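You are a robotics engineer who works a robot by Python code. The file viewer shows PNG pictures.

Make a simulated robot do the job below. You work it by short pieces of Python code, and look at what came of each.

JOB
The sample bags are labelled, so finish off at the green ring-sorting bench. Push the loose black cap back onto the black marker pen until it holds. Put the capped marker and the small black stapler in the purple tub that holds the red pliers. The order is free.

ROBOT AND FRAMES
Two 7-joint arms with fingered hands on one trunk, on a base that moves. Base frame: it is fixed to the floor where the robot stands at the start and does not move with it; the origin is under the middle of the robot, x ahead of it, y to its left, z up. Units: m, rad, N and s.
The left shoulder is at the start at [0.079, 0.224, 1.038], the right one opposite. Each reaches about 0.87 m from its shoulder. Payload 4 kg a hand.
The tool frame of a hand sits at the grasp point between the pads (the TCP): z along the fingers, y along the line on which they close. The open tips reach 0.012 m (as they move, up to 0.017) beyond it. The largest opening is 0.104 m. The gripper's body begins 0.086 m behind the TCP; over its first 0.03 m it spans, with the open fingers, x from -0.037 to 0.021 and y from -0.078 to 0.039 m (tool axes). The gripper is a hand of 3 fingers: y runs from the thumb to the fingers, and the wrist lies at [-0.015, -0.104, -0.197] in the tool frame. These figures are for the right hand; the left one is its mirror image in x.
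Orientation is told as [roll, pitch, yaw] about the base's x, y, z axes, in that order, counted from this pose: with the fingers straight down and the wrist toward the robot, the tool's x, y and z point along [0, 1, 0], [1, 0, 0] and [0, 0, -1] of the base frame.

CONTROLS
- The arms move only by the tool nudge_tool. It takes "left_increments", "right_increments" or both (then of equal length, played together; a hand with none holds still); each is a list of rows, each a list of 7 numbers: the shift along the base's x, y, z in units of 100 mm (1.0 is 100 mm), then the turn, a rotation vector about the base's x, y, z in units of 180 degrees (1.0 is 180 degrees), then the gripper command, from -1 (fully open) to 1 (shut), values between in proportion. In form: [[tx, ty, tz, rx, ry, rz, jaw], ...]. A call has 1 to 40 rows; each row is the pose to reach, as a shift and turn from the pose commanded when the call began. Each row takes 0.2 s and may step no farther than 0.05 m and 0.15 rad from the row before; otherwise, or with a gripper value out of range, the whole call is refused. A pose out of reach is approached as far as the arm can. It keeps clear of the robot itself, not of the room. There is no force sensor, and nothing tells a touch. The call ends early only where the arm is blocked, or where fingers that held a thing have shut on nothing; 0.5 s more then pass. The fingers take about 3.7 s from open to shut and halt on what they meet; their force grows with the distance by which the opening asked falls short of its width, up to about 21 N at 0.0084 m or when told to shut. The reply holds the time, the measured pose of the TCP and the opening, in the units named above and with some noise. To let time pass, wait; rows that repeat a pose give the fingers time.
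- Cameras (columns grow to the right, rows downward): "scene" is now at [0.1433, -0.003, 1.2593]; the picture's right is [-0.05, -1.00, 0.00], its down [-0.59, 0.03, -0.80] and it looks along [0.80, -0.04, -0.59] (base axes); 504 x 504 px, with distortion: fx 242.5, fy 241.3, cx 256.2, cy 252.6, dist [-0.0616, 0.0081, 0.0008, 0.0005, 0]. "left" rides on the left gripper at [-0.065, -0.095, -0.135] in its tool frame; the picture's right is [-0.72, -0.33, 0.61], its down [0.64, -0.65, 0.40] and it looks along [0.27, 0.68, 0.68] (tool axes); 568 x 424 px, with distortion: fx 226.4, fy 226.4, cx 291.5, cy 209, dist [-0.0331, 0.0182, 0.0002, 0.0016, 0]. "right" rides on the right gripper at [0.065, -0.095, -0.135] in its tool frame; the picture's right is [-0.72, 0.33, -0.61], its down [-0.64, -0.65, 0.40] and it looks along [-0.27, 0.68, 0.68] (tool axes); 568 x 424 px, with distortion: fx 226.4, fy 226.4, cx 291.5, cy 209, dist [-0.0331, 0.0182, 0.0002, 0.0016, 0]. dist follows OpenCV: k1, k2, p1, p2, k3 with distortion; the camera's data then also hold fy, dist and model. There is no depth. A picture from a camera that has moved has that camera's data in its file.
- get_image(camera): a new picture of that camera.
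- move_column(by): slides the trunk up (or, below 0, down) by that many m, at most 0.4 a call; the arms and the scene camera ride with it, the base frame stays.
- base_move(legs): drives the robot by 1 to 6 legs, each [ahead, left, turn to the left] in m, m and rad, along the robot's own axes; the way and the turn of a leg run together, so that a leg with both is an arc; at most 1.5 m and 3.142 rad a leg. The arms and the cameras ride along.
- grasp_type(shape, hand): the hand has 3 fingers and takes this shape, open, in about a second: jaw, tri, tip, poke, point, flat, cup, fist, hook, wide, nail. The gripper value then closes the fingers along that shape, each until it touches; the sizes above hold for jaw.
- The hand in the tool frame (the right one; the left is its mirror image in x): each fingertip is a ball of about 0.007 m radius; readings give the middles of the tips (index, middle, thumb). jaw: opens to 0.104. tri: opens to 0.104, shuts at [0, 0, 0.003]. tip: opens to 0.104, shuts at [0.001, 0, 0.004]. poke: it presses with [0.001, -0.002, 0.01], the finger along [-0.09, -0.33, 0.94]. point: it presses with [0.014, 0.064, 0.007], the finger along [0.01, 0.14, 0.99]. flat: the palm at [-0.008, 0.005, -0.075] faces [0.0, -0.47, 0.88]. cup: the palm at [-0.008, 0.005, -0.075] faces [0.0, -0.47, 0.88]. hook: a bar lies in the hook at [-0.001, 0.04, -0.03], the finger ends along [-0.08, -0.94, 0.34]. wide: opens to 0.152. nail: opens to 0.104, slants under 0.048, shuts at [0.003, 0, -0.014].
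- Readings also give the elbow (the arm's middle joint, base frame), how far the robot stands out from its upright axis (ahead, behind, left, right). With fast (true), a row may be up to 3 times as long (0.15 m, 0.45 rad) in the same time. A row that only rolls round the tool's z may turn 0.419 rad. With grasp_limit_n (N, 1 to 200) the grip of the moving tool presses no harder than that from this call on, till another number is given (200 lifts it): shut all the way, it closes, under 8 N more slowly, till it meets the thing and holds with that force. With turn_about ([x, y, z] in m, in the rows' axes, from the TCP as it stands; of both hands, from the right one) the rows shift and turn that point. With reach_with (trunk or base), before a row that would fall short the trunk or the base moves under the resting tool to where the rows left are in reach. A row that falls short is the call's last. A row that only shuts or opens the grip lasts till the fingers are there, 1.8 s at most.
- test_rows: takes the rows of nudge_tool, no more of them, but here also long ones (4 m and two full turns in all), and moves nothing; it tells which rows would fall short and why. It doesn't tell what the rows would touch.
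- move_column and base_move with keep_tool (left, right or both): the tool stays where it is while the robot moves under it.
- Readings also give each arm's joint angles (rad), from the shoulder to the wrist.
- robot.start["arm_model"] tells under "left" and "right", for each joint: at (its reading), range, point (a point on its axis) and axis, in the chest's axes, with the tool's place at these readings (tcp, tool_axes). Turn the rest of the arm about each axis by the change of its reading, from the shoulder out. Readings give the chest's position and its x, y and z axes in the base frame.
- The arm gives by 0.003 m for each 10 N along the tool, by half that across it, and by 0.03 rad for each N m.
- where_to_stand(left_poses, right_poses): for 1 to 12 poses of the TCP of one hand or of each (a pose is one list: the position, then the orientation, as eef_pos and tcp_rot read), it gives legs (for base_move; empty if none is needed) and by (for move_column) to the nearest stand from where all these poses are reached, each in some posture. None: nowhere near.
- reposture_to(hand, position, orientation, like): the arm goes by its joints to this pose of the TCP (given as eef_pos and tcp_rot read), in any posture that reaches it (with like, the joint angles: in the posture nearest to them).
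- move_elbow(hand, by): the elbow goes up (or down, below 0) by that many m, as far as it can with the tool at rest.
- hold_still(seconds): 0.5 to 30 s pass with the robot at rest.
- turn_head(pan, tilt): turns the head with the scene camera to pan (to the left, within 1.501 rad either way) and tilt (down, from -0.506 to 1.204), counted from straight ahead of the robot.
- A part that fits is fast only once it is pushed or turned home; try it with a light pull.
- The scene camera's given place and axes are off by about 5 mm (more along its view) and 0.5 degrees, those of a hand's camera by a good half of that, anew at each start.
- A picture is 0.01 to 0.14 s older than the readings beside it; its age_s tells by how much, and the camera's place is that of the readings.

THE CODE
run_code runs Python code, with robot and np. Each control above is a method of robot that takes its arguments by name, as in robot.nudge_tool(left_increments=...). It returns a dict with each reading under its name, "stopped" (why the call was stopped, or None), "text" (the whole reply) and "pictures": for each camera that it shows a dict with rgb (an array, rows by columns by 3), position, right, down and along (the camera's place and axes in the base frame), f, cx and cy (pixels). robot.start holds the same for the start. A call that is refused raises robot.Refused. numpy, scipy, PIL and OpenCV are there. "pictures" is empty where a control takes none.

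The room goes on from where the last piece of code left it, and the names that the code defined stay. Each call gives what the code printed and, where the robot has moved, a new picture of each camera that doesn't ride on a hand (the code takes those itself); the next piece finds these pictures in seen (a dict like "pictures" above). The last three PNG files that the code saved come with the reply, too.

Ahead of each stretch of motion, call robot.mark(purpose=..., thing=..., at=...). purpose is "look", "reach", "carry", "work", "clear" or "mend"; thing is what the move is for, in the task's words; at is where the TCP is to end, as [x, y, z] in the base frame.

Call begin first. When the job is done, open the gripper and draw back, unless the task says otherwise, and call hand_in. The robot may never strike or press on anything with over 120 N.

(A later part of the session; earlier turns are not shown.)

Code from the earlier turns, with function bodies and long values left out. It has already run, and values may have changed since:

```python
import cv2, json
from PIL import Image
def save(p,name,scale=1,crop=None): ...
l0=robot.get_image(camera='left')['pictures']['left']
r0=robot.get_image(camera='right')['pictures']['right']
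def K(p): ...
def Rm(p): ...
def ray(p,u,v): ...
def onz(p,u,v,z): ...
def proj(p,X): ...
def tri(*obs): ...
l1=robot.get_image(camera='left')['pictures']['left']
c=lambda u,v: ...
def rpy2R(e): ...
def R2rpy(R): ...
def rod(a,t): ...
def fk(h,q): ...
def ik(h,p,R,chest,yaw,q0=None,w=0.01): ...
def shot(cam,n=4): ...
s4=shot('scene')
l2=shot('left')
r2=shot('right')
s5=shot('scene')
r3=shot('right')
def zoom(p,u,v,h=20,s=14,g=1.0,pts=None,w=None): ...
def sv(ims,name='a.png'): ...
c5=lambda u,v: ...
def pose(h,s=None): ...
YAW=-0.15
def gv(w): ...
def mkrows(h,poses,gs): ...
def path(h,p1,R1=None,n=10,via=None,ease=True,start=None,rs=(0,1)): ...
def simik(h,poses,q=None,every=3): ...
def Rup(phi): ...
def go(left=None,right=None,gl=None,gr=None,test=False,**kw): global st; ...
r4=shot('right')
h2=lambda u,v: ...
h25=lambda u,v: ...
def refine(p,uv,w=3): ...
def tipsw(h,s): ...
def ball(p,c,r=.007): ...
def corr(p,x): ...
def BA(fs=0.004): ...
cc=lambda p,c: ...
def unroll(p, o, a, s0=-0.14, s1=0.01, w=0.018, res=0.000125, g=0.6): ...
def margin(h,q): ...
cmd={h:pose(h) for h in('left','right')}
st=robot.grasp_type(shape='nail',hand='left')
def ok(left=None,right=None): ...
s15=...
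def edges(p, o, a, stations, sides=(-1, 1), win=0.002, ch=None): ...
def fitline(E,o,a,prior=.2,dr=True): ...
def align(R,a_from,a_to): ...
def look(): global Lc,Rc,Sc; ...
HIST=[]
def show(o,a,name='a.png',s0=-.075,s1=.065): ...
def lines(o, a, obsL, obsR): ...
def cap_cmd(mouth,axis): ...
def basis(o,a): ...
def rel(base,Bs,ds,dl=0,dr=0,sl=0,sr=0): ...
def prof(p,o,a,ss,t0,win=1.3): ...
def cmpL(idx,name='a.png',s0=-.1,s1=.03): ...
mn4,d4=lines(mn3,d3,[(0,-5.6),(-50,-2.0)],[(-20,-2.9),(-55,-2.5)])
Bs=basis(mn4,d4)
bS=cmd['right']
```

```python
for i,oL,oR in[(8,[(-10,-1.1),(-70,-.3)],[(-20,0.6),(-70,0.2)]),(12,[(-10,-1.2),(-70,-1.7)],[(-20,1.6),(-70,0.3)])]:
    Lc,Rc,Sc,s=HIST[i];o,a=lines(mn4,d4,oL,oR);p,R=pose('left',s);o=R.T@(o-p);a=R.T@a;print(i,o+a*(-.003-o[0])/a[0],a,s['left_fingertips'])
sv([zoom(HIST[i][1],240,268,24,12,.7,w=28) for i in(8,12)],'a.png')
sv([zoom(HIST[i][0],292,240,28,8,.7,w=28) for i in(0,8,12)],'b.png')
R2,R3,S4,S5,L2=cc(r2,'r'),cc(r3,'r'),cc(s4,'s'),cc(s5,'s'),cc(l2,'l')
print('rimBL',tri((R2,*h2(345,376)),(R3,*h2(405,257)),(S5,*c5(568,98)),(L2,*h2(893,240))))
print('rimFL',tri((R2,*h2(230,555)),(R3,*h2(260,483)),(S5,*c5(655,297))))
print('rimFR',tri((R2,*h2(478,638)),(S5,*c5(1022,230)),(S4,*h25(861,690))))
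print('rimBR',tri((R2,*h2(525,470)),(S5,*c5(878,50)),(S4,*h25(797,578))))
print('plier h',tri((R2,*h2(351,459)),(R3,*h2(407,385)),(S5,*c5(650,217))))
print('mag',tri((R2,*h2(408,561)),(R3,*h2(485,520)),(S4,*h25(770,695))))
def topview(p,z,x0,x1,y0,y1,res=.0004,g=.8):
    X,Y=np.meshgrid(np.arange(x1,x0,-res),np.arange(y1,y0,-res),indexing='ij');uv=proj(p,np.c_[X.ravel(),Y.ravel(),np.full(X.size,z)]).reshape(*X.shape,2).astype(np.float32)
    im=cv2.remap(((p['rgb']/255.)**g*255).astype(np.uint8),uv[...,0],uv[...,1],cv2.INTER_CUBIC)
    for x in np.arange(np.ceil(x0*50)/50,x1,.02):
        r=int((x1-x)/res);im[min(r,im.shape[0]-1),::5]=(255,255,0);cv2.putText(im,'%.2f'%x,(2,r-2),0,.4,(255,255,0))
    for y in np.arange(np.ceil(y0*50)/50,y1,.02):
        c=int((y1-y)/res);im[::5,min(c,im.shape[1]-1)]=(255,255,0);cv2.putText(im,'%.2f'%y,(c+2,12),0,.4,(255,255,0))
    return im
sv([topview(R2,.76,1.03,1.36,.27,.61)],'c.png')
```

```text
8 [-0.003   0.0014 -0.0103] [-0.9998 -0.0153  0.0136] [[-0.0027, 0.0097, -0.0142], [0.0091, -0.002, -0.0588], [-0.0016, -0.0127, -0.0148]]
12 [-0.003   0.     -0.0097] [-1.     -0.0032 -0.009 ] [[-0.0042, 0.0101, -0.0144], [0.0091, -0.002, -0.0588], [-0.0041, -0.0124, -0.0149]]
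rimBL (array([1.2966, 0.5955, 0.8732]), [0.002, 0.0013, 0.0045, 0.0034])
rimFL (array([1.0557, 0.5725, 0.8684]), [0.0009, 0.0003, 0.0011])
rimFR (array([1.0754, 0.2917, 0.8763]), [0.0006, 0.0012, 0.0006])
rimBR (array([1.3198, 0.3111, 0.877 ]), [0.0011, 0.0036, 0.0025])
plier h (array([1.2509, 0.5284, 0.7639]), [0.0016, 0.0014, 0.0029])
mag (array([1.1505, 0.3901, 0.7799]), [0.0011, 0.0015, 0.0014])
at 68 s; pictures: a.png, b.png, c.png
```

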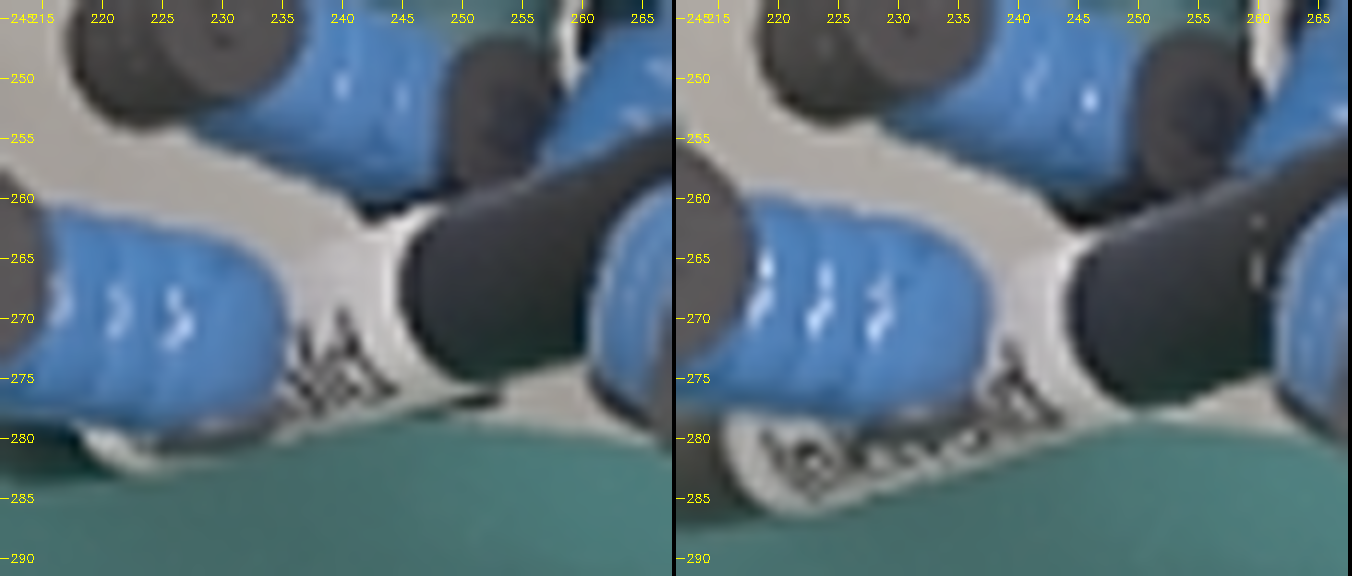

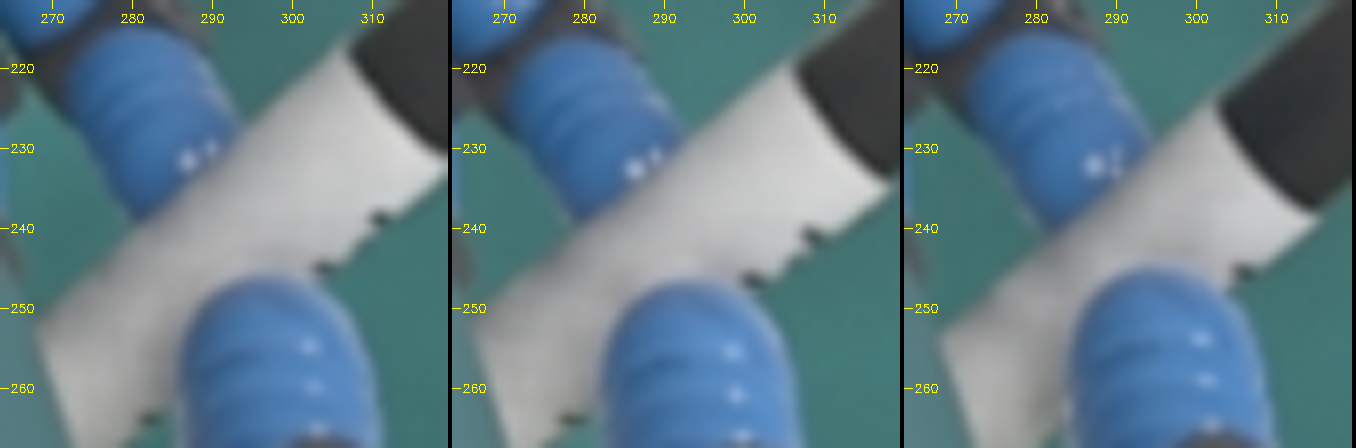

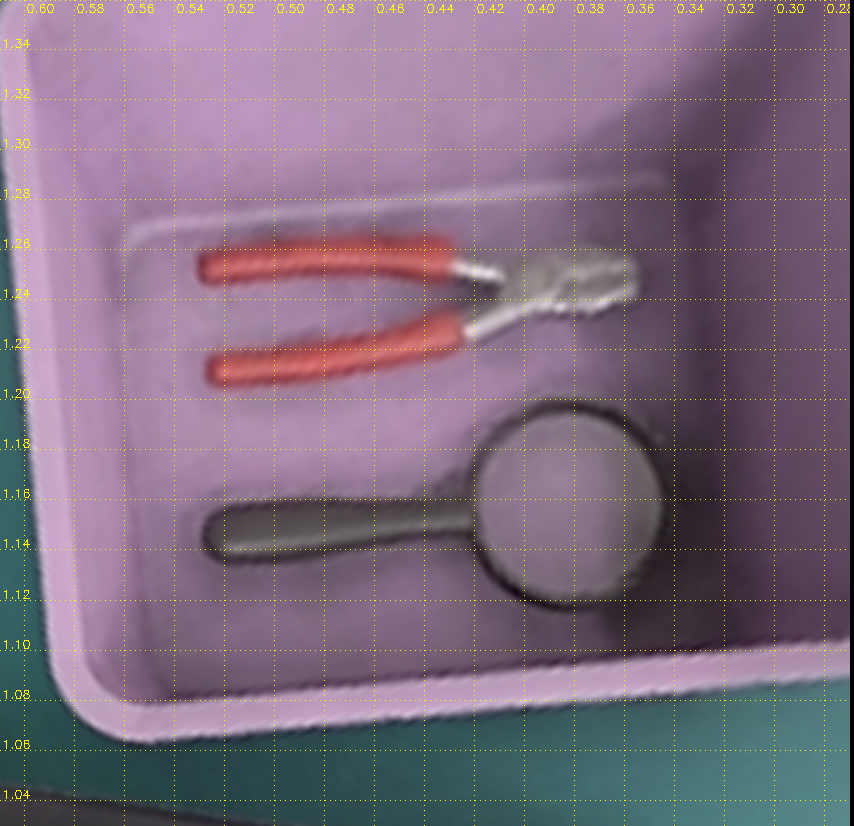

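```python
Lc,Rc,Sc,_=HIST[-1]
pL0,RL0=cmd['left'];pL1=pL0+RL0@[0,0.0005,0.005]
robot.mark(purpose='mend',thing='capped marker, which slid in the left pinch',at=list(map(float,pL1)))
rn=rel(bS,Bs,-3)
go(left=[(pL0,RL0),(pL0,RL0),(pL0+(pL1-pL0)*.1,RL0),(pL0+(pL1-pL0)*.3,RL0),(pL0+(pL1-pL0)*.65,RL0),(pL1,RL0)],right=[rel(bS,Bs,-1),rn,rn,rn,rn,rn],gl=[1]+[gv(.021)]*5)
look();show(mn4,d4,s0=-.1,s1=.04);sv([zoom(Rc,240,268,30,10,.7,w=34),zoom(Lc,292,240,37,8,.7,w=34)],'b.png')
```

```text
left pos [1.015  0.861  0.8718] err mm [-1.4 -0.8  0.4] rot err [0.001 0.    0.002] w 0.0219 
  tips [[-0.003, 0.0178, -0.0136], [0.0089, -0.0037, -0.0476], [-0.0035, -0.0191, -0.015]] 
  q [0.827, 1.592, -1.367, 2.26, 0.038, -0.536, 2.574] elb [0.7218, 1.2039, 1.1702]
right pos [1.0186 0.8287 0.9284] err mm [ 0.5 -0.  -2.1] rot err [-0.005  0.004  0.003] w 0.0064 
  tips [[0.0067, 0.0076, 0.0042], [-0.0119, 0.0098, 0.0045], [-0.0006, -0.0117, 0.0032]] 
  q [0.806, 0.229, -0.7, 1.445, 1.56, -0.784, -0.4] elb [0.7579, 0.4163, 0.9465]
stopped None chest [0.4707, 0.7065, 1.1451]
["left joints allow a turn about the tool's z of: [0.524, -2.793]", "right joints allow a turn about the tool's z of: [3.142, -1.396]"]
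hist 13 wL 0.0219 [[-0.003, 0.0178, -0.0136], [0.0089, -0.0037, -0.0476], [-0.0035, -0.0191, -0.015]] wR 0.0064 [1.015, 0.861, 0.8718] [1.0186, 0.8287, 0.9284]
n [0.6246 0.6295 0.4623]
n [-0.2944  0.6209  0.7265]
n [0.3835 0.6981 0.6046]
at 70 s; pictures: scene, a.png, b.png
```

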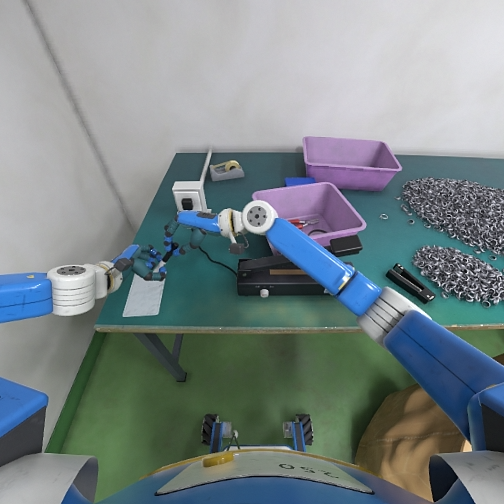

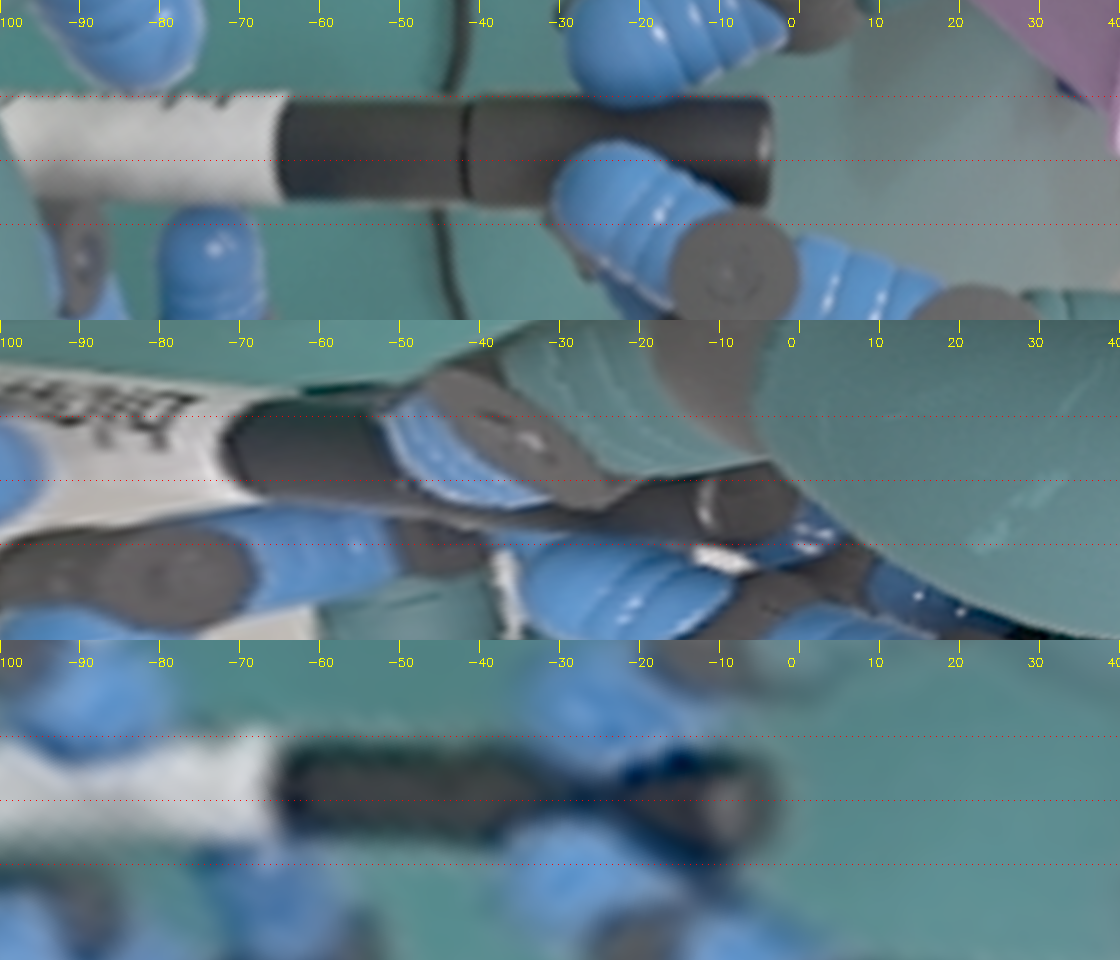

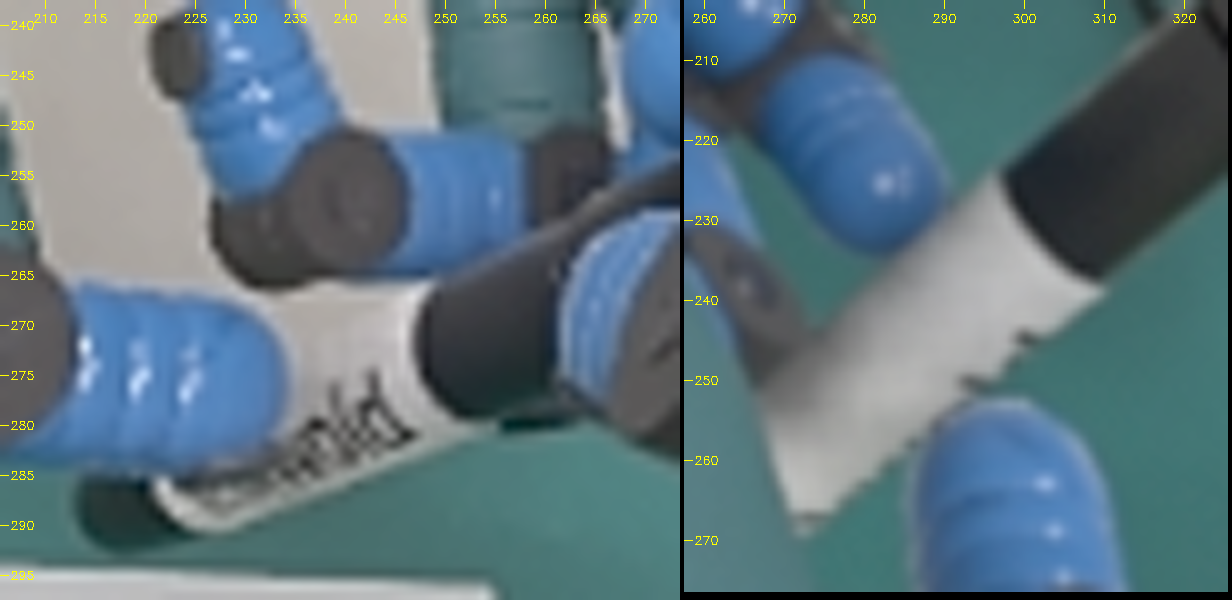

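```python
o,a=lines(mn4,d4,[(-10,-.6),(-70,-1.4)],[(-20,-.3),(-62,-3.9)]);p,R=pose('left');ot=R.T@(o-p);at=R.T@a;print(ot+at*(-.003-ot[0])/at[0],at)
ims=[]
for P_ in(Lc,Rc):
    im,n=unroll(P_,o,a,-.11,.03,.024)
    for c in tipsw('left',st)[[0,2]]:
        m=np.cross(a,n);v=c-P_['position'];X=P_['position']+v*((o-P_['position'])@m)/(v@m);cv2.circle(im,(int(((X-o)@a+.11)/.000125),int(((X-o)@n+.024)/.000125)),4,(255,0,0),-1)
    ims.append(im);print(R.T@n)
Image.fromarray(np.vstack(ims)).save('a.png')
```

```text
[-0.003   0.0027 -0.0094] [-0.9975 -0.0402 -0.0585]
[ 0.0059  0.7741 -0.633 ]
[ 0.0654 -0.2009 -0.9774]
at 70 s; pictures: a.png
```

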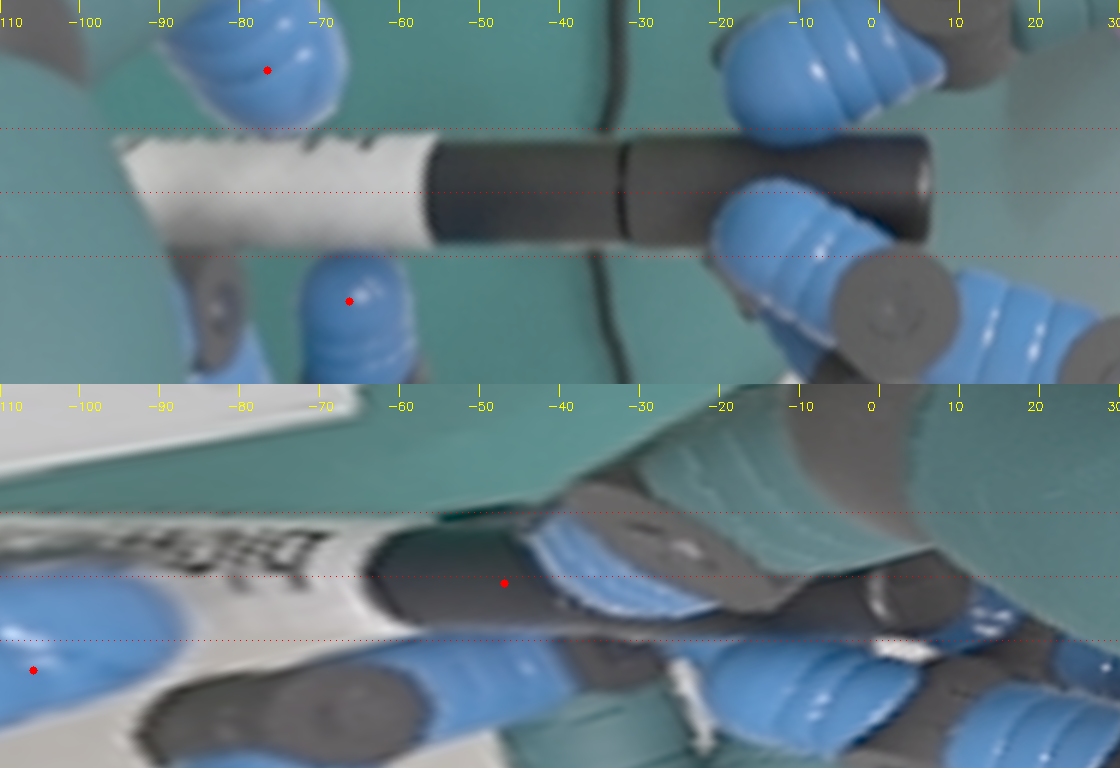

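```python
pL2=pL1+RL0@[0,0.0016,0.0042]
go(left=[(pL2,RL0)]*3,gl=[gv(.021),1,1],grasp_limit_n=8)
look();sv([zoom(Rc,240,268,30,10,.7,w=34),zoom(Lc,300,232,37,8,.7,w=42)],'b.png')
```

```text
left pos [1.0182 0.8573 0.8676] err mm [-0.5 -2.1 -0.8] rot err [0.001 0.    0.002] w 0.0079 
  tips [[-0.0037, 0.0099, -0.0141], [0.0087, -0.0043, -0.0554], [-0.0031, -0.0127, -0.0153]] 
  q [0.826, 1.574, -1.367, 2.248, 0.038, -0.541, 2.571] elb [0.7254, 1.2025, 1.1656]
stopped None chest [0.4707, 0.7065, 1.1451]
["left joints allow a turn about the tool's z of: [0.524, -2.793]"]
hist 14 wL 0.0079 [[-0.0037, 0.0099, -0.0141], [0.0087, -0.0043, -0.0554], [-0.0031, -0.0127, -0.0153]] wR 0.0064 [1.0182, 0.8573, 0.8676] [1.0186, 0.8287, 0.9285]
at 71 s; pictures: scene, b.png
```

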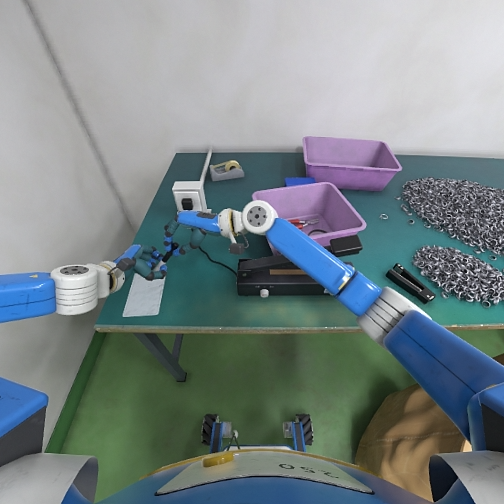

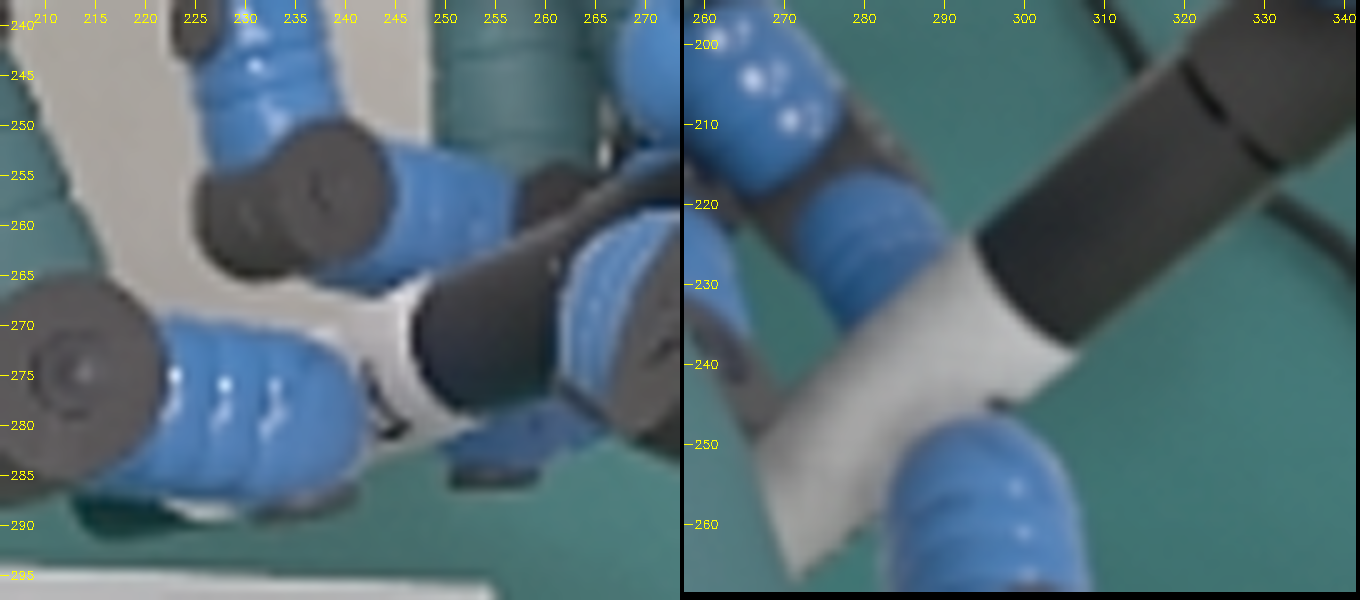

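```python
CH=np.array(st['chest position'])
for yw,pt in[(0.07,0),(0.07,0.15),(-0.1,0),(-0.1,0.15),(-0.2,.15)]:
    R=rpy2R([0,pt,yw]);p=np.array([1.182,0.485,0.772])-R@[-.003,0,-.016];q,ep,er,pts=ik('left',p,R,CH,YAW,[1.1,0,-.8,.8,.3,-1.1,1.]);print('L',yw,pt,q.round(2),round(ep,3),pts[3].round(2),pts[5].round(2))
for yw,pt in[(0.07,0),(0.07,.15),(1.6,0),(-1.5,0),(-.7,0),(0.8,0)]:
    R=rpy2R([0,pt,yw]);q,ep,er,pts=ik('right',[1.21,0.44,0.785],R,CH,YAW);print('R',yw,pt,q.round(2),round(ep,3),pts[3].round(2),pts[5].round(2))
R4=cc(r4,'r');S15=cc(s15,'s')
sv([topview(p,.775,.82,1.04,.08,.26,g=.55) for p in(S4,S15,R2)],'a.png')
sv([topview(p,.775,.82,1.04,.08,.26,g=.55) for p in(cc(l0,'l'),cc(r0,'r'),cc(l1,'l'))],'b.png')
print('mag handle',tri((R2,*h2(316,526)),(R3,*h2(367,466)),(S4,*h25(695,714))))
```

```text
L 0.07 0 [ 1.31 -0.23 -0.98  0.19  0.44 -0.86  1.16] 0.018 [0.82 0.71 1.06] [1.06 0.52 0.95]
L 0.07 0.15 [ 1.32 -0.21 -0.84  0.18  0.5  -0.9   1.03] 0.026 [0.83 0.72 1.06] [1.07 0.53 0.97]
L -0.1 0 [ 1.3  -0.21 -0.91  0.19  0.46 -0.78  0.95] 0.013 [0.83 0.72 1.06] [1.06 0.53 0.95]
L -0.1 0.15 [ 1.31 -0.19 -0.8   0.19  0.53 -0.84  0.82] 0.023 [0.83 0.72 1.06] [1.08 0.54 0.97]
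L -0.2 0.15 [ 1.32 -0.18 -0.91  0.19  0.69 -0.81  0.7 ] 0.022 [0.83 0.73 1.06] [1.08 0.54 0.97]
R 0.07 0 [ 0.94  0.32 -0.4   0.79  0.57 -0.96  0.09] 0.0 [0.79 0.39 1.  ] [1.11 0.42 0.98]
R 0.07 0.15 [ 1.13  0.24 -0.35  0.44  0.6  -1.   -0.04] 0.0 [0.82 0.42 1.04] [1.14 0.42 1.  ]
R 1.6 0 [ 1.24  0.32 -0.69  0.18  1.6  -1.26 -1.84] 0.045 [0.83 0.42 1.08] [1.13 0.36 1.  ]
R -1.5 0 [ 1.29  0.04 -0.56  0.19  0.1  -1.35  1.79] 0.023 [0.83 0.5  1.07] [1.14 0.53 0.99]
R -0.7 0 [ 1.05  0.21 -0.55  0.68  0.15 -1.2   1.08] 0.0 [0.81 0.43 1.01] [1.12 0.5  0.98]
R 0.8 0 [ 1.2   0.27 -0.17  0.19  1.05 -1.01 -1.16] 0.009 [0.83 0.42 1.07] [1.13 0.36 0.98]
mag handle (array([1.1469, 0.5164, 0.7604]), [0.0006, 0.0011, 0.0006])
at 71 s; pictures: a.png, b.png
```

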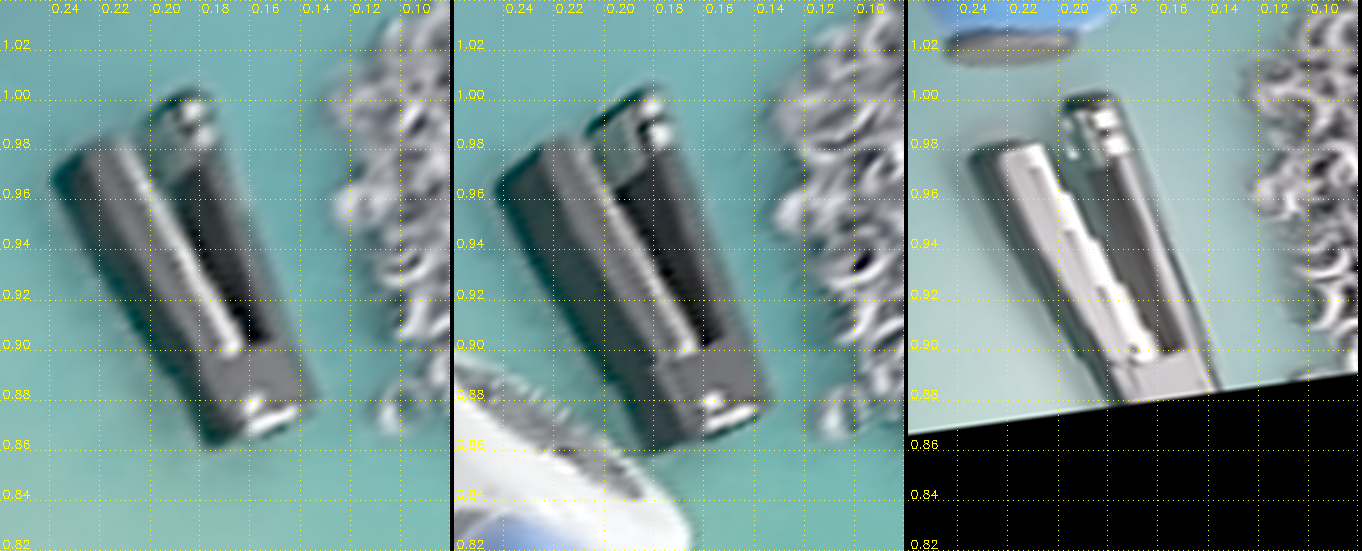

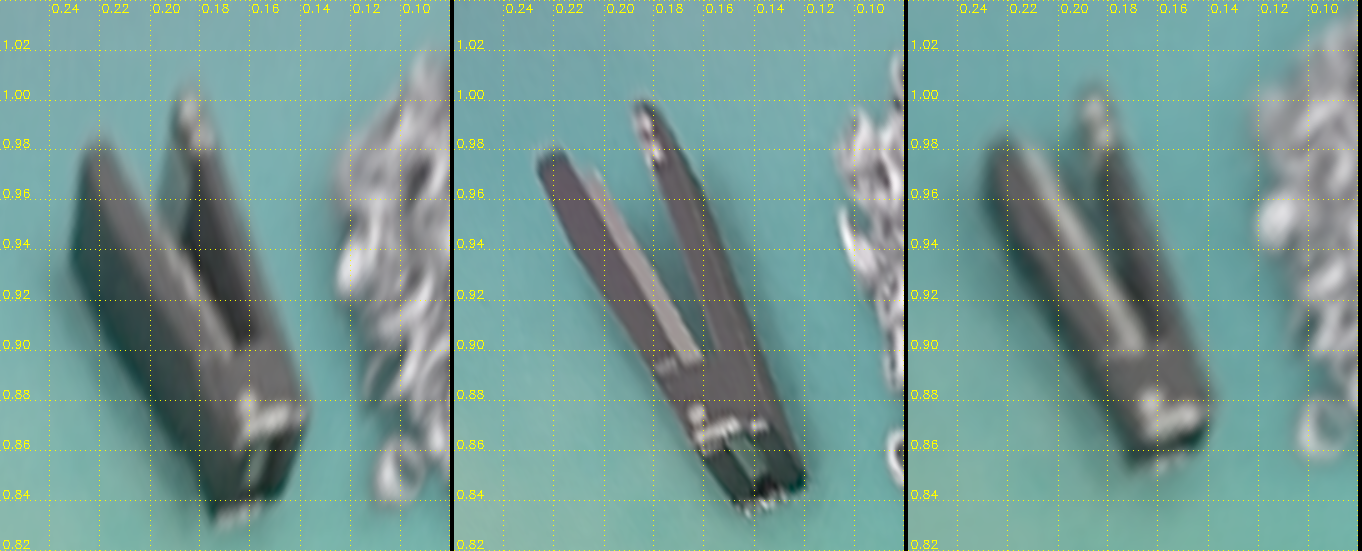

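```python
pr,Rr=cmd['right']
robot.mark(purpose='clear',thing='black cap, now fast on the marker',at=list(map(float,pr+.035*d4)))
go(right=[(pr,Rr)]+[(pr+s*d4,Rr) for s in(.003,.012,.024,.035)],gr=gv(.034))
look();sv([zoom(Rc,240,268,50,6,.7,w=54),zoom(Lc,328,205,75,4,.7,w=85)],'b.png')
```

```text
right pos [1.025  0.8033 0.9541] err mm [-0.2 -0.8 -0.3] rot err [-0.005  0.004  0.003] w 0.0338 
  tips [[0.0062, 0.0241, 0.0038], [-0.0103, 0.024, 0.0043], [0.0001, -0.025, 0.0032]] 
  q [0.827, 0.279, -0.656, 1.478, 1.592, -0.833, -0.375] elb [0.7645, 0.4, 0.9538]
stopped None chest [0.4707, 0.7063, 1.1451]
["right joints allow a turn about the tool's z of: [3.316, -1.396]"]
hist 15 wL 0.0078 [[-0.0038, 0.01, -0.0142], [0.0087, -0.002, -0.0591], [-0.0031, -0.0127, -0.0153]] wR 0.0338 [1.0181, 0.8571, 0.8677] [1.025, 0.8033, 0.9541]
at 74 s; pictures: scene, b.png
```

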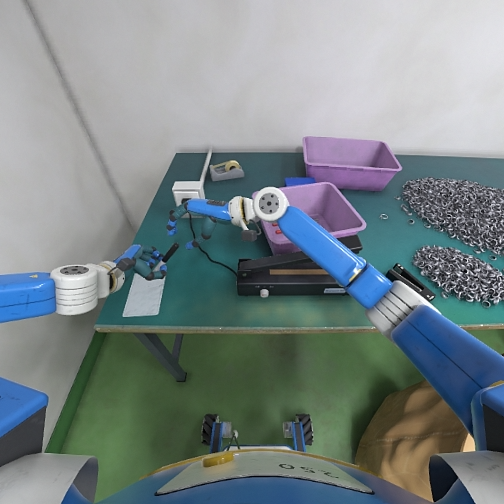

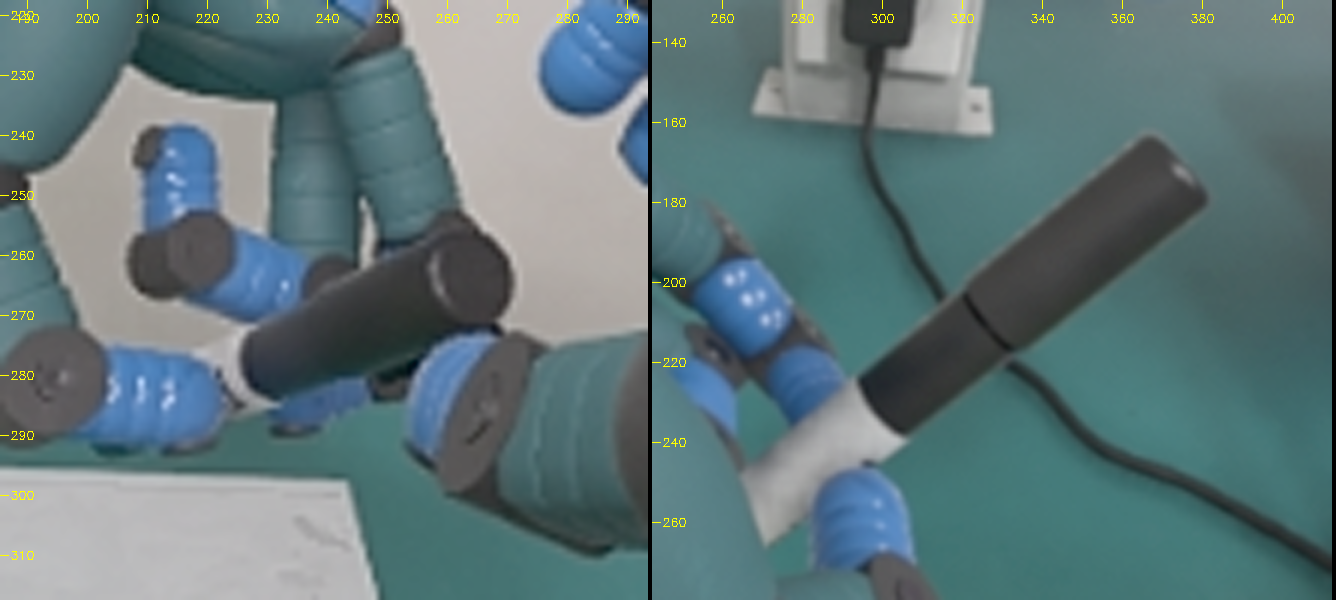

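```python
from scipy.spatial import cKDTree
def quad(a,b,c,d,n=25):
    a,b,c,d=map(np.array,(a,b,c,d));u=np.linspace(0,1,n)[:,None,None];v=np.linspace(0,1,n)[None,:,None]
    return ((a*(1-u)+b*u)*(1-v)+(d*(1-u)+c*u)*v).reshape(-1,3)
rim=[[1.055,.574,.875],[1.298,.595,.875],[1.32,.311,.875],[1.075,.29,.875]];rin=[[1.068,.563,.875],[1.287,.582,.875],[1.307,.322,.875],[1.086,.303,.875]];flo=[[1.088,.543,.754],[1.268,.56,.754],[1.286,.342,.754],[1.105,.326,.754]]
OBS={'sealer':np.vstack([quad([.982,.684,.846],[1.032,.676,.846],[.99,.381,.937],[.937,.39,.937]),quad([.965,.685,.822],[1.05,.672,.822],[1.0,.35,.822],[.915,.362,.822])]),
'tub':np.vstack([quad(rim[i],rim[(i+1)%4],rin[(i+1)%4],rin[i],40) for i in range(4)]+[quad(flo[i],flo[(i+1)%4],rin[(i+1)%4],rin[i],40) for i in range(4)])}
TR_={k:cKDTree(v) for k,v in OBS.items()}
def spheres(h,p,R,pts,w):
    sx=1 if h=='right' else -1;o=w/2
    S=[([.006,o+.007,.004],.008),([-.011,o+.007,.004],.008),([0,-o-.008,.003],.008),([0,-o-.04,-.015],.012),([0,-o-.045,-.045],.016),([.01,o+.035,-.035],.011),([-.015,o+.035,-.035],.011),([.011,.03,-.085],.013),([-.016,.03,-.085],.013),([-.005,-.055,-.1],.023),([.065,-.098,-.138],.022)]
    S+=[([-.015+.043*np.cos(t),-.066-.034*np.sin(t),-.147+.026*np.sin(t)],.004) for t in np.linspace(0,6.28,12)]
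    S+=[([-.015,-.104,-.197],.045),([-.015,-.137,-.241],.075)]
    C=[p+R@(np.array(c)*[sx,1,1]) for c,r in S];r=[r for c,r in S]
    for t in np.linspace(0,1,9): C.append(pts[3]*(1-t)+pts[5]*t);r.append(.055 if t else .07)
    return np.array(C),np.array(r)
def check(h,P,w=.04,ch=None,q=None,every=2):
    q=st[h+'_joint angles'] if q is None else q;ch=np.array(st['chest position']) if ch is None else ch
    for i,(p,R) in enumerate(P):
        q,ep,er,pts=ik(h,p,R,ch,YAW,q);C,r=spheres(h,p,R,pts,w);D={k:T.query(C)[0]-r for k,T in TR_.items()}
        if i%every==0 or i==len(P)-1: print(i,p.round(3),q.round(2),round(ep,3),'elb',pts[3].round(2),{k:(round(float(d.min()),3),int(d.argmin())) for k,d in D.items()})
    return q
fw=np.array([np.cos(YAW),np.sin(YAW),0])*.10
stp=np.array([0.926,0.177,0.765]);RS=rpy2R([0,0,0.41-np.pi/2])
B=path('right',stp-fw+[0,0,.10],RS,26,via=[[1.05,.70,1.04],[1.02,.45,1.06],[.93,.22,1.03]]);qr=check('right',B,.07)
RT=rpy2R([0,0.12,0.07]);pt=np.array([1.183,0.485,0.772])-RT@[-.003,0,-.016]
A=[cmd['left']]*4+path('left',pt-fw+[-.02,.03,.19],RT,22,via=[[1.03,.82,.95],[1.05,.66,.97]],rs=(0,.7));ql=check('left',A[4:],.013)
print(ok(A,B))
check('left',path('left',pt,RT,10,via=[pt+[0,0,.12]],start=A[-1]),.03,CH+fw,ql)
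check('right',path('right',stp,RS,4,start=(B[-1][0]+fw,RS)),.07,CH+fw,qr)
```

```text
0 [1.027 0.795 0.962] [ 0.83  0.31 -0.66  1.51  1.54 -0.81 -0.29] 0.0 elb [0.76 0.39 0.96] {'sealer': (0.058, 29), 'tub': (0.123, 24)}
2 [1.031 0.768 0.978] [ 0.82  0.39 -0.65  1.63  1.4  -0.8  -0.03] 0.0 elb [0.76 0.37 0.96] {'sealer': (0.068, 29), 'tub': (0.142, 15)}
4 [1.033 0.728 0.996] [ 0.8   0.48 -0.61  1.77  1.23 -0.85  0.25] 0.0 elb [0.75 0.34 0.97] {'sealer': (0.081, 29), 'tub': (0.153, 4)}
6 [1.031 0.675 1.012] [ 0.77  0.58 -0.54  1.9   1.09 -0.96  0.5 ] 0.0 elb [0.73 0.31 0.98] {'sealer': (0.099, 29), 'tub': (0.15, 2)}
8 [1.024 0.61  1.024] [ 0.73  0.7  -0.45  2.02  1.02 -1.09  0.7 ] 0.0 elb [0.71 0.27 0.99] {'sealer': (0.119, 3), 'tub': (0.145, 2)}
10 [1.012 0.537 1.03 ] [ 0.67  0.84 -0.35  2.11  1.   -1.22  0.85] 0.0 elb [0.68 0.24 1.  ] {'sealer': (0.113, 2), 'tub': (0.148, 1)}
12 [0.993 0.461 1.029] [ 0.59  0.98 -0.24  2.17  1.   -1.32  0.96] 0.0 elb [0.64 0.21 1.02] {'sealer': (0.094, 2), 'tub': (0.147, 1)}
14 [0.97  0.388 1.019] [ 0.47  1.1  -0.12  2.2   0.99 -1.41  1.05] 0.0 elb [0.6  0.18 1.04] {'sealer': (0.069, 2), 'tub': (0.145, 1)}
16 [0.943 0.323 1.001] [ 0.32  1.19 -0.02  2.21  0.96 -1.47  1.12] 0.0 elb [0.56 0.17 1.05] {'sealer': (0.074, 2), 'tub': (0.147, 0)}
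18 [0.913 0.27  0.976] [ 0.18  1.24  0.05  2.21  0.89 -1.52  1.2 ] 0.0 elb [0.52 0.17 1.05] {'sealer': (0.106, 2), 'tub': (0.156, 0)}
20 [0.884 0.231 0.944] [ 0.06  1.26  0.08  2.22  0.8  -1.57  1.29] 0.0 elb [0.5  0.17 1.05] {'sealer': (0.136, 3), 'tub': (0.184, 0)}
22 [0.858 0.207 0.911] [-0.03  1.25  0.06  2.22  0.7  -1.62  1.39] 0.0 elb [0.48 0.17 1.05] {'sealer': (0.139, 10), 'tub': (0.215, 0)}
24 [0.836 0.195 0.879] [-0.07  1.23  0.    2.21  0.61 -1.66  1.48] 0.0 elb [0.47 0.17 1.04] {'sealer': (0.122, 10), 'tub': (0.243, 0)}
25 [0.827 0.192 0.865] [-0.09  1.22 -0.02  2.21  0.57 -1.68  1.51] 0.0 elb [0.47 0.17 1.03] {'sealer': (0.116, 10), 'tub': (0.237, 10)}
0 [1.02  0.856 0.875] [ 0.88  1.57 -1.4   2.24  0.12 -0.54  2.5 ] 0.0 elb [0.73 1.2  1.17] {'sealer': (0.162, 2), 'tub': (0.271, 0)}
2 [1.022 0.845 0.89 ] [ 1.02  1.56 -1.46  2.26  0.33 -0.6   2.32] 0.0 elb [0.74 1.19 1.18] {'sealer': (0.156, 2), 'tub': (0.261, 0)}
4 [1.026 0.827 0.906] [ 1.17  1.52 -1.49  2.27  0.55 -0.71  2.14] 0.0 elb [0.76 1.18 1.19] {'sealer': (0.145, 2), 'tub': (0.243, 0)}
6 [1.03  0.802 0.923] [ 1.3   1.43 -1.51  2.24  0.74 -0.86  1.99] 0.0 elb [0.79 1.16 1.2 ] {'sealer': (0.131, 2), 'tub': (0.22, 0)}
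8 [1.035 0.768 0.936] [ 1.42  1.29 -1.51  2.18  0.9  -1.02  1.89] 0.0 elb [0.82 1.12 1.21] {'sealer': (0.115, 2), 'tub': (0.19, 0)}
10 [1.04  0.729 0.947] [ 1.53  1.11 -1.52  2.07  1.03 -1.16  1.8 ] 0.0 elb [0.86 1.08 1.22] {'sealer': (0.102, 2), 'tub': (0.156, 0)}
12 [1.045 0.686 0.953] [ 1.61  0.93 -1.52  1.92  1.14 -1.27  1.72] 0.0 elb [0.89 1.02 1.23] {'sealer': (0.095, 2), 'tub': (0.121, 0)}
14 [1.05  0.643 0.955] [ 1.66  0.75 -1.53  1.75  1.21 -1.35  1.64] 0.0 elb [0.9  0.96 1.23] {'sealer': (0.086, 2), 'tub': (0.09, 0)}
16 [1.055 0.604 0.955] [ 1.68  0.63 -1.52  1.62  1.22 -1.36  1.63] 0.0 elb [0.91 0.92 1.22] {'sealer': (0.076, 2), 'tub': (0.07, 0)}
18 [1.058 0.569 0.952] [ 1.69  0.52 -1.52  1.5   1.23 -1.37  1.62] 0.0 elb [0.91 0.89 1.22] {'sealer': (0.066, 2), 'tub': (0.063, 0)}
20 [1.061 0.543 0.948] [ 1.7   0.43 -1.52  1.4   1.23 -1.36  1.6 ] 0.0 elb [0.9  0.86 1.21] {'sealer': (0.059, 2), 'tub': (0.059, 0)}
21 [1.062 0.533 0.946] [ 1.7   0.4  -1.51  1.36  1.24 -1.36  1.6 ] 0.0 elb [0.9  0.85 1.21] {'sealer': (0.056, 2), 'tub': (0.058, 1)}
True
0 [1.077 0.527 0.937] [ 1.71  0.45 -1.52  1.68  1.21 -1.45  1.86] 0.0 elb [1.   0.85 1.22] {'sealer': (0.053, 3), 'tub': (0.053, 1)}
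2 [1.115 0.513 0.907] [ 1.66  0.38 -1.55  1.5   1.17 -1.37  1.76] 0.0 elb [1.   0.83 1.2 ] {'sealer': (0.051, 3), 'tub': (0.03, 2)}
4 [1.151 0.499 0.864] [ 1.6   0.28 -1.59  1.27  1.14 -1.28  1.67] 0.0 elb [1.   0.81 1.16] {'sealer': (0.076, 4), 'tub': (0.016, 3)}
6 [1.173 0.491 0.815] [ 1.52  0.17 -1.63  1.07  1.11 -1.18  1.6 ] 0.0 elb [0.99 0.79 1.13] {'sealer': (0.087, 10), 'tub': (0.028, 4)}
8 [1.18  0.488 0.771] [ 1.45  0.09 -1.66  0.92  1.08 -1.11  1.57] 0.0 elb [0.98 0.77 1.1 ] {'sealer': (0.064, 24), 'tub': (0.028, 4)}
9 [1.181 0.488 0.756] [ 1.43  0.06 -1.67  0.87  1.07 -1.09  1.56] 0.0 elb [0.97 0.77 1.09] {'sealer': (0.052, 24), 'tub': (0.018, 10)}
0 [0.926 0.177 0.845] [-0.09  1.19 -0.07  2.19  0.53 -1.65  1.52] 0.0 elb [0.57 0.16 1.02] {'sealer': (0.083, 10), 'tub': (0.145, 10)}
2 [0.926 0.177 0.785] [-0.11  1.12 -0.18  2.1   0.4  -1.54  1.55] 0.0 elb [0.56 0.17 1.  ] {'sealer': (0.073, 10), 'tub': (0.115, 10)}
3 [0.926 0.177 0.765] [-0.11  1.09 -0.22  2.07  0.35 -1.51  1.55] 0.0 elb [0.56 0.18 0.99] {'sealer': (0.066, 24), 'tub': (0.109, 10)}
at 74 s; pictures: scene
```

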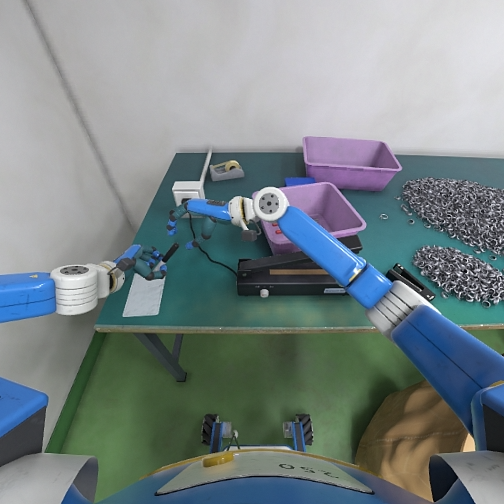

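```python
robot.mark(purpose='carry',thing='capped marker to the purple tub with the red pliers (right hand heads for the stapler)',at=list(map(float,pt)))
r=go(left=A,right=B,gr=[gv(.034)]*8+[gv(.07)]*18)
if not r['stopped']:
    st=robot.base_move(legs=[[0.10,0,0]]);print(st['text']);cmd={h:pose(h) for h in('left','right')}
look();save(Lc,'a.png',2);save(Rc,'b.png',2)
```

```text
left pos [1.062  0.5309 0.9453] err mm [-0.  -1.9 -0.8] rot err [-0.001 -0.001  0.003] w 0.0076 
  tips [[-0.0038, 0.01, -0.0142], [0.0087, -0.002, -0.0591], [-0.0039, -0.0137, -0.0155]] 
  q [1.707, 0.405, -1.52, 1.377, 1.237, -1.361, 1.613] elb [0.9034, 0.8505, 1.2134]
right pos [0.8279 0.1899 0.8662] err mm [ 0.8 -2.   1.2] rot err [ 0.004 -0.002 -0.001] w 0.0691 
  tips [[0.0061, 0.0412, 0.0041], [-0.0109, 0.0422, 0.0044], [0.0, -0.0428, 0.0027]] 
  q [-0.086, 1.332, -0.075, 2.222, 0.641, -1.621, 1.613] elb [0.4693, 0.1654, 1.0647]
stopped None chest [0.4709, 0.7024, 1.146]
["left joints allow a turn about the tool's z of: [2.269, -1.047]", "right joints allow a turn about the tool's z of: [1.396, -4.363]"]
time: 81.6
left_eef_pos: [1.1618, 0.5159, 0.9448]
left_tcp_rot: [0.0, 0.121, 0.072]
left_gripper_width: 0.0075
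left_shape: nail
left_fingertips: [[-0.0038, 0.01, -0.0142], [0.0087, -0.002, -0.0591], [-0.0028, -0.0122, -0.0153]]
left_joint angles: [1.707, 0.405, -1.52, 1.377, 1.237, -1.361, 1.613]
left_elbow: [1.0046, 0.8363, 1.2136]
right_eef_pos: [0.9293, 0.1765, 0.863]
right_tcp_rot: [0.003, 0.004, -1.162]
right_gripper_width: 0.0691
right_shape: jaw
right_fingertips: [[0.0061, 0.0412, 0.0041], [-0.0109, 0.0422, 0.0044], [0.0, -0.0428, 0.0027]]
right_joint angles: [-0.086, 1.332, -0.075, 2.222, 0.641, -1.621, 1.613]
right_elbow: [0.5704, 0.148, 1.0655]
trunk travel left (down, up): [-0.562, 0.378]
robot x, y, heading: [0.5705, 0.6871, -0.151]
stands out: [0.673, 0.347, 0.312, 0.614]
chest position: [0.5704, 0.6861, 1.1475]
chest axes: [[0.9888, -0.1495, -0.004], [0.1495, 0.9888, 0.0021], [0.0037, -0.0027, 1.0]]
head pan, tilt: [0.002, 0.85]
hist 16 wL 0.0075 [[-0.0038, 0.01, -0.0142], [0.0087, -0.002, -0.0591], [-0.0028, -0.0122, -0.0153]] wR 0.0691 [1.1618, 0.5159, 0.9448] [0.9293, 0.1765, 0.863]
at 82 s; pictures: scene, a.png, b.png
```

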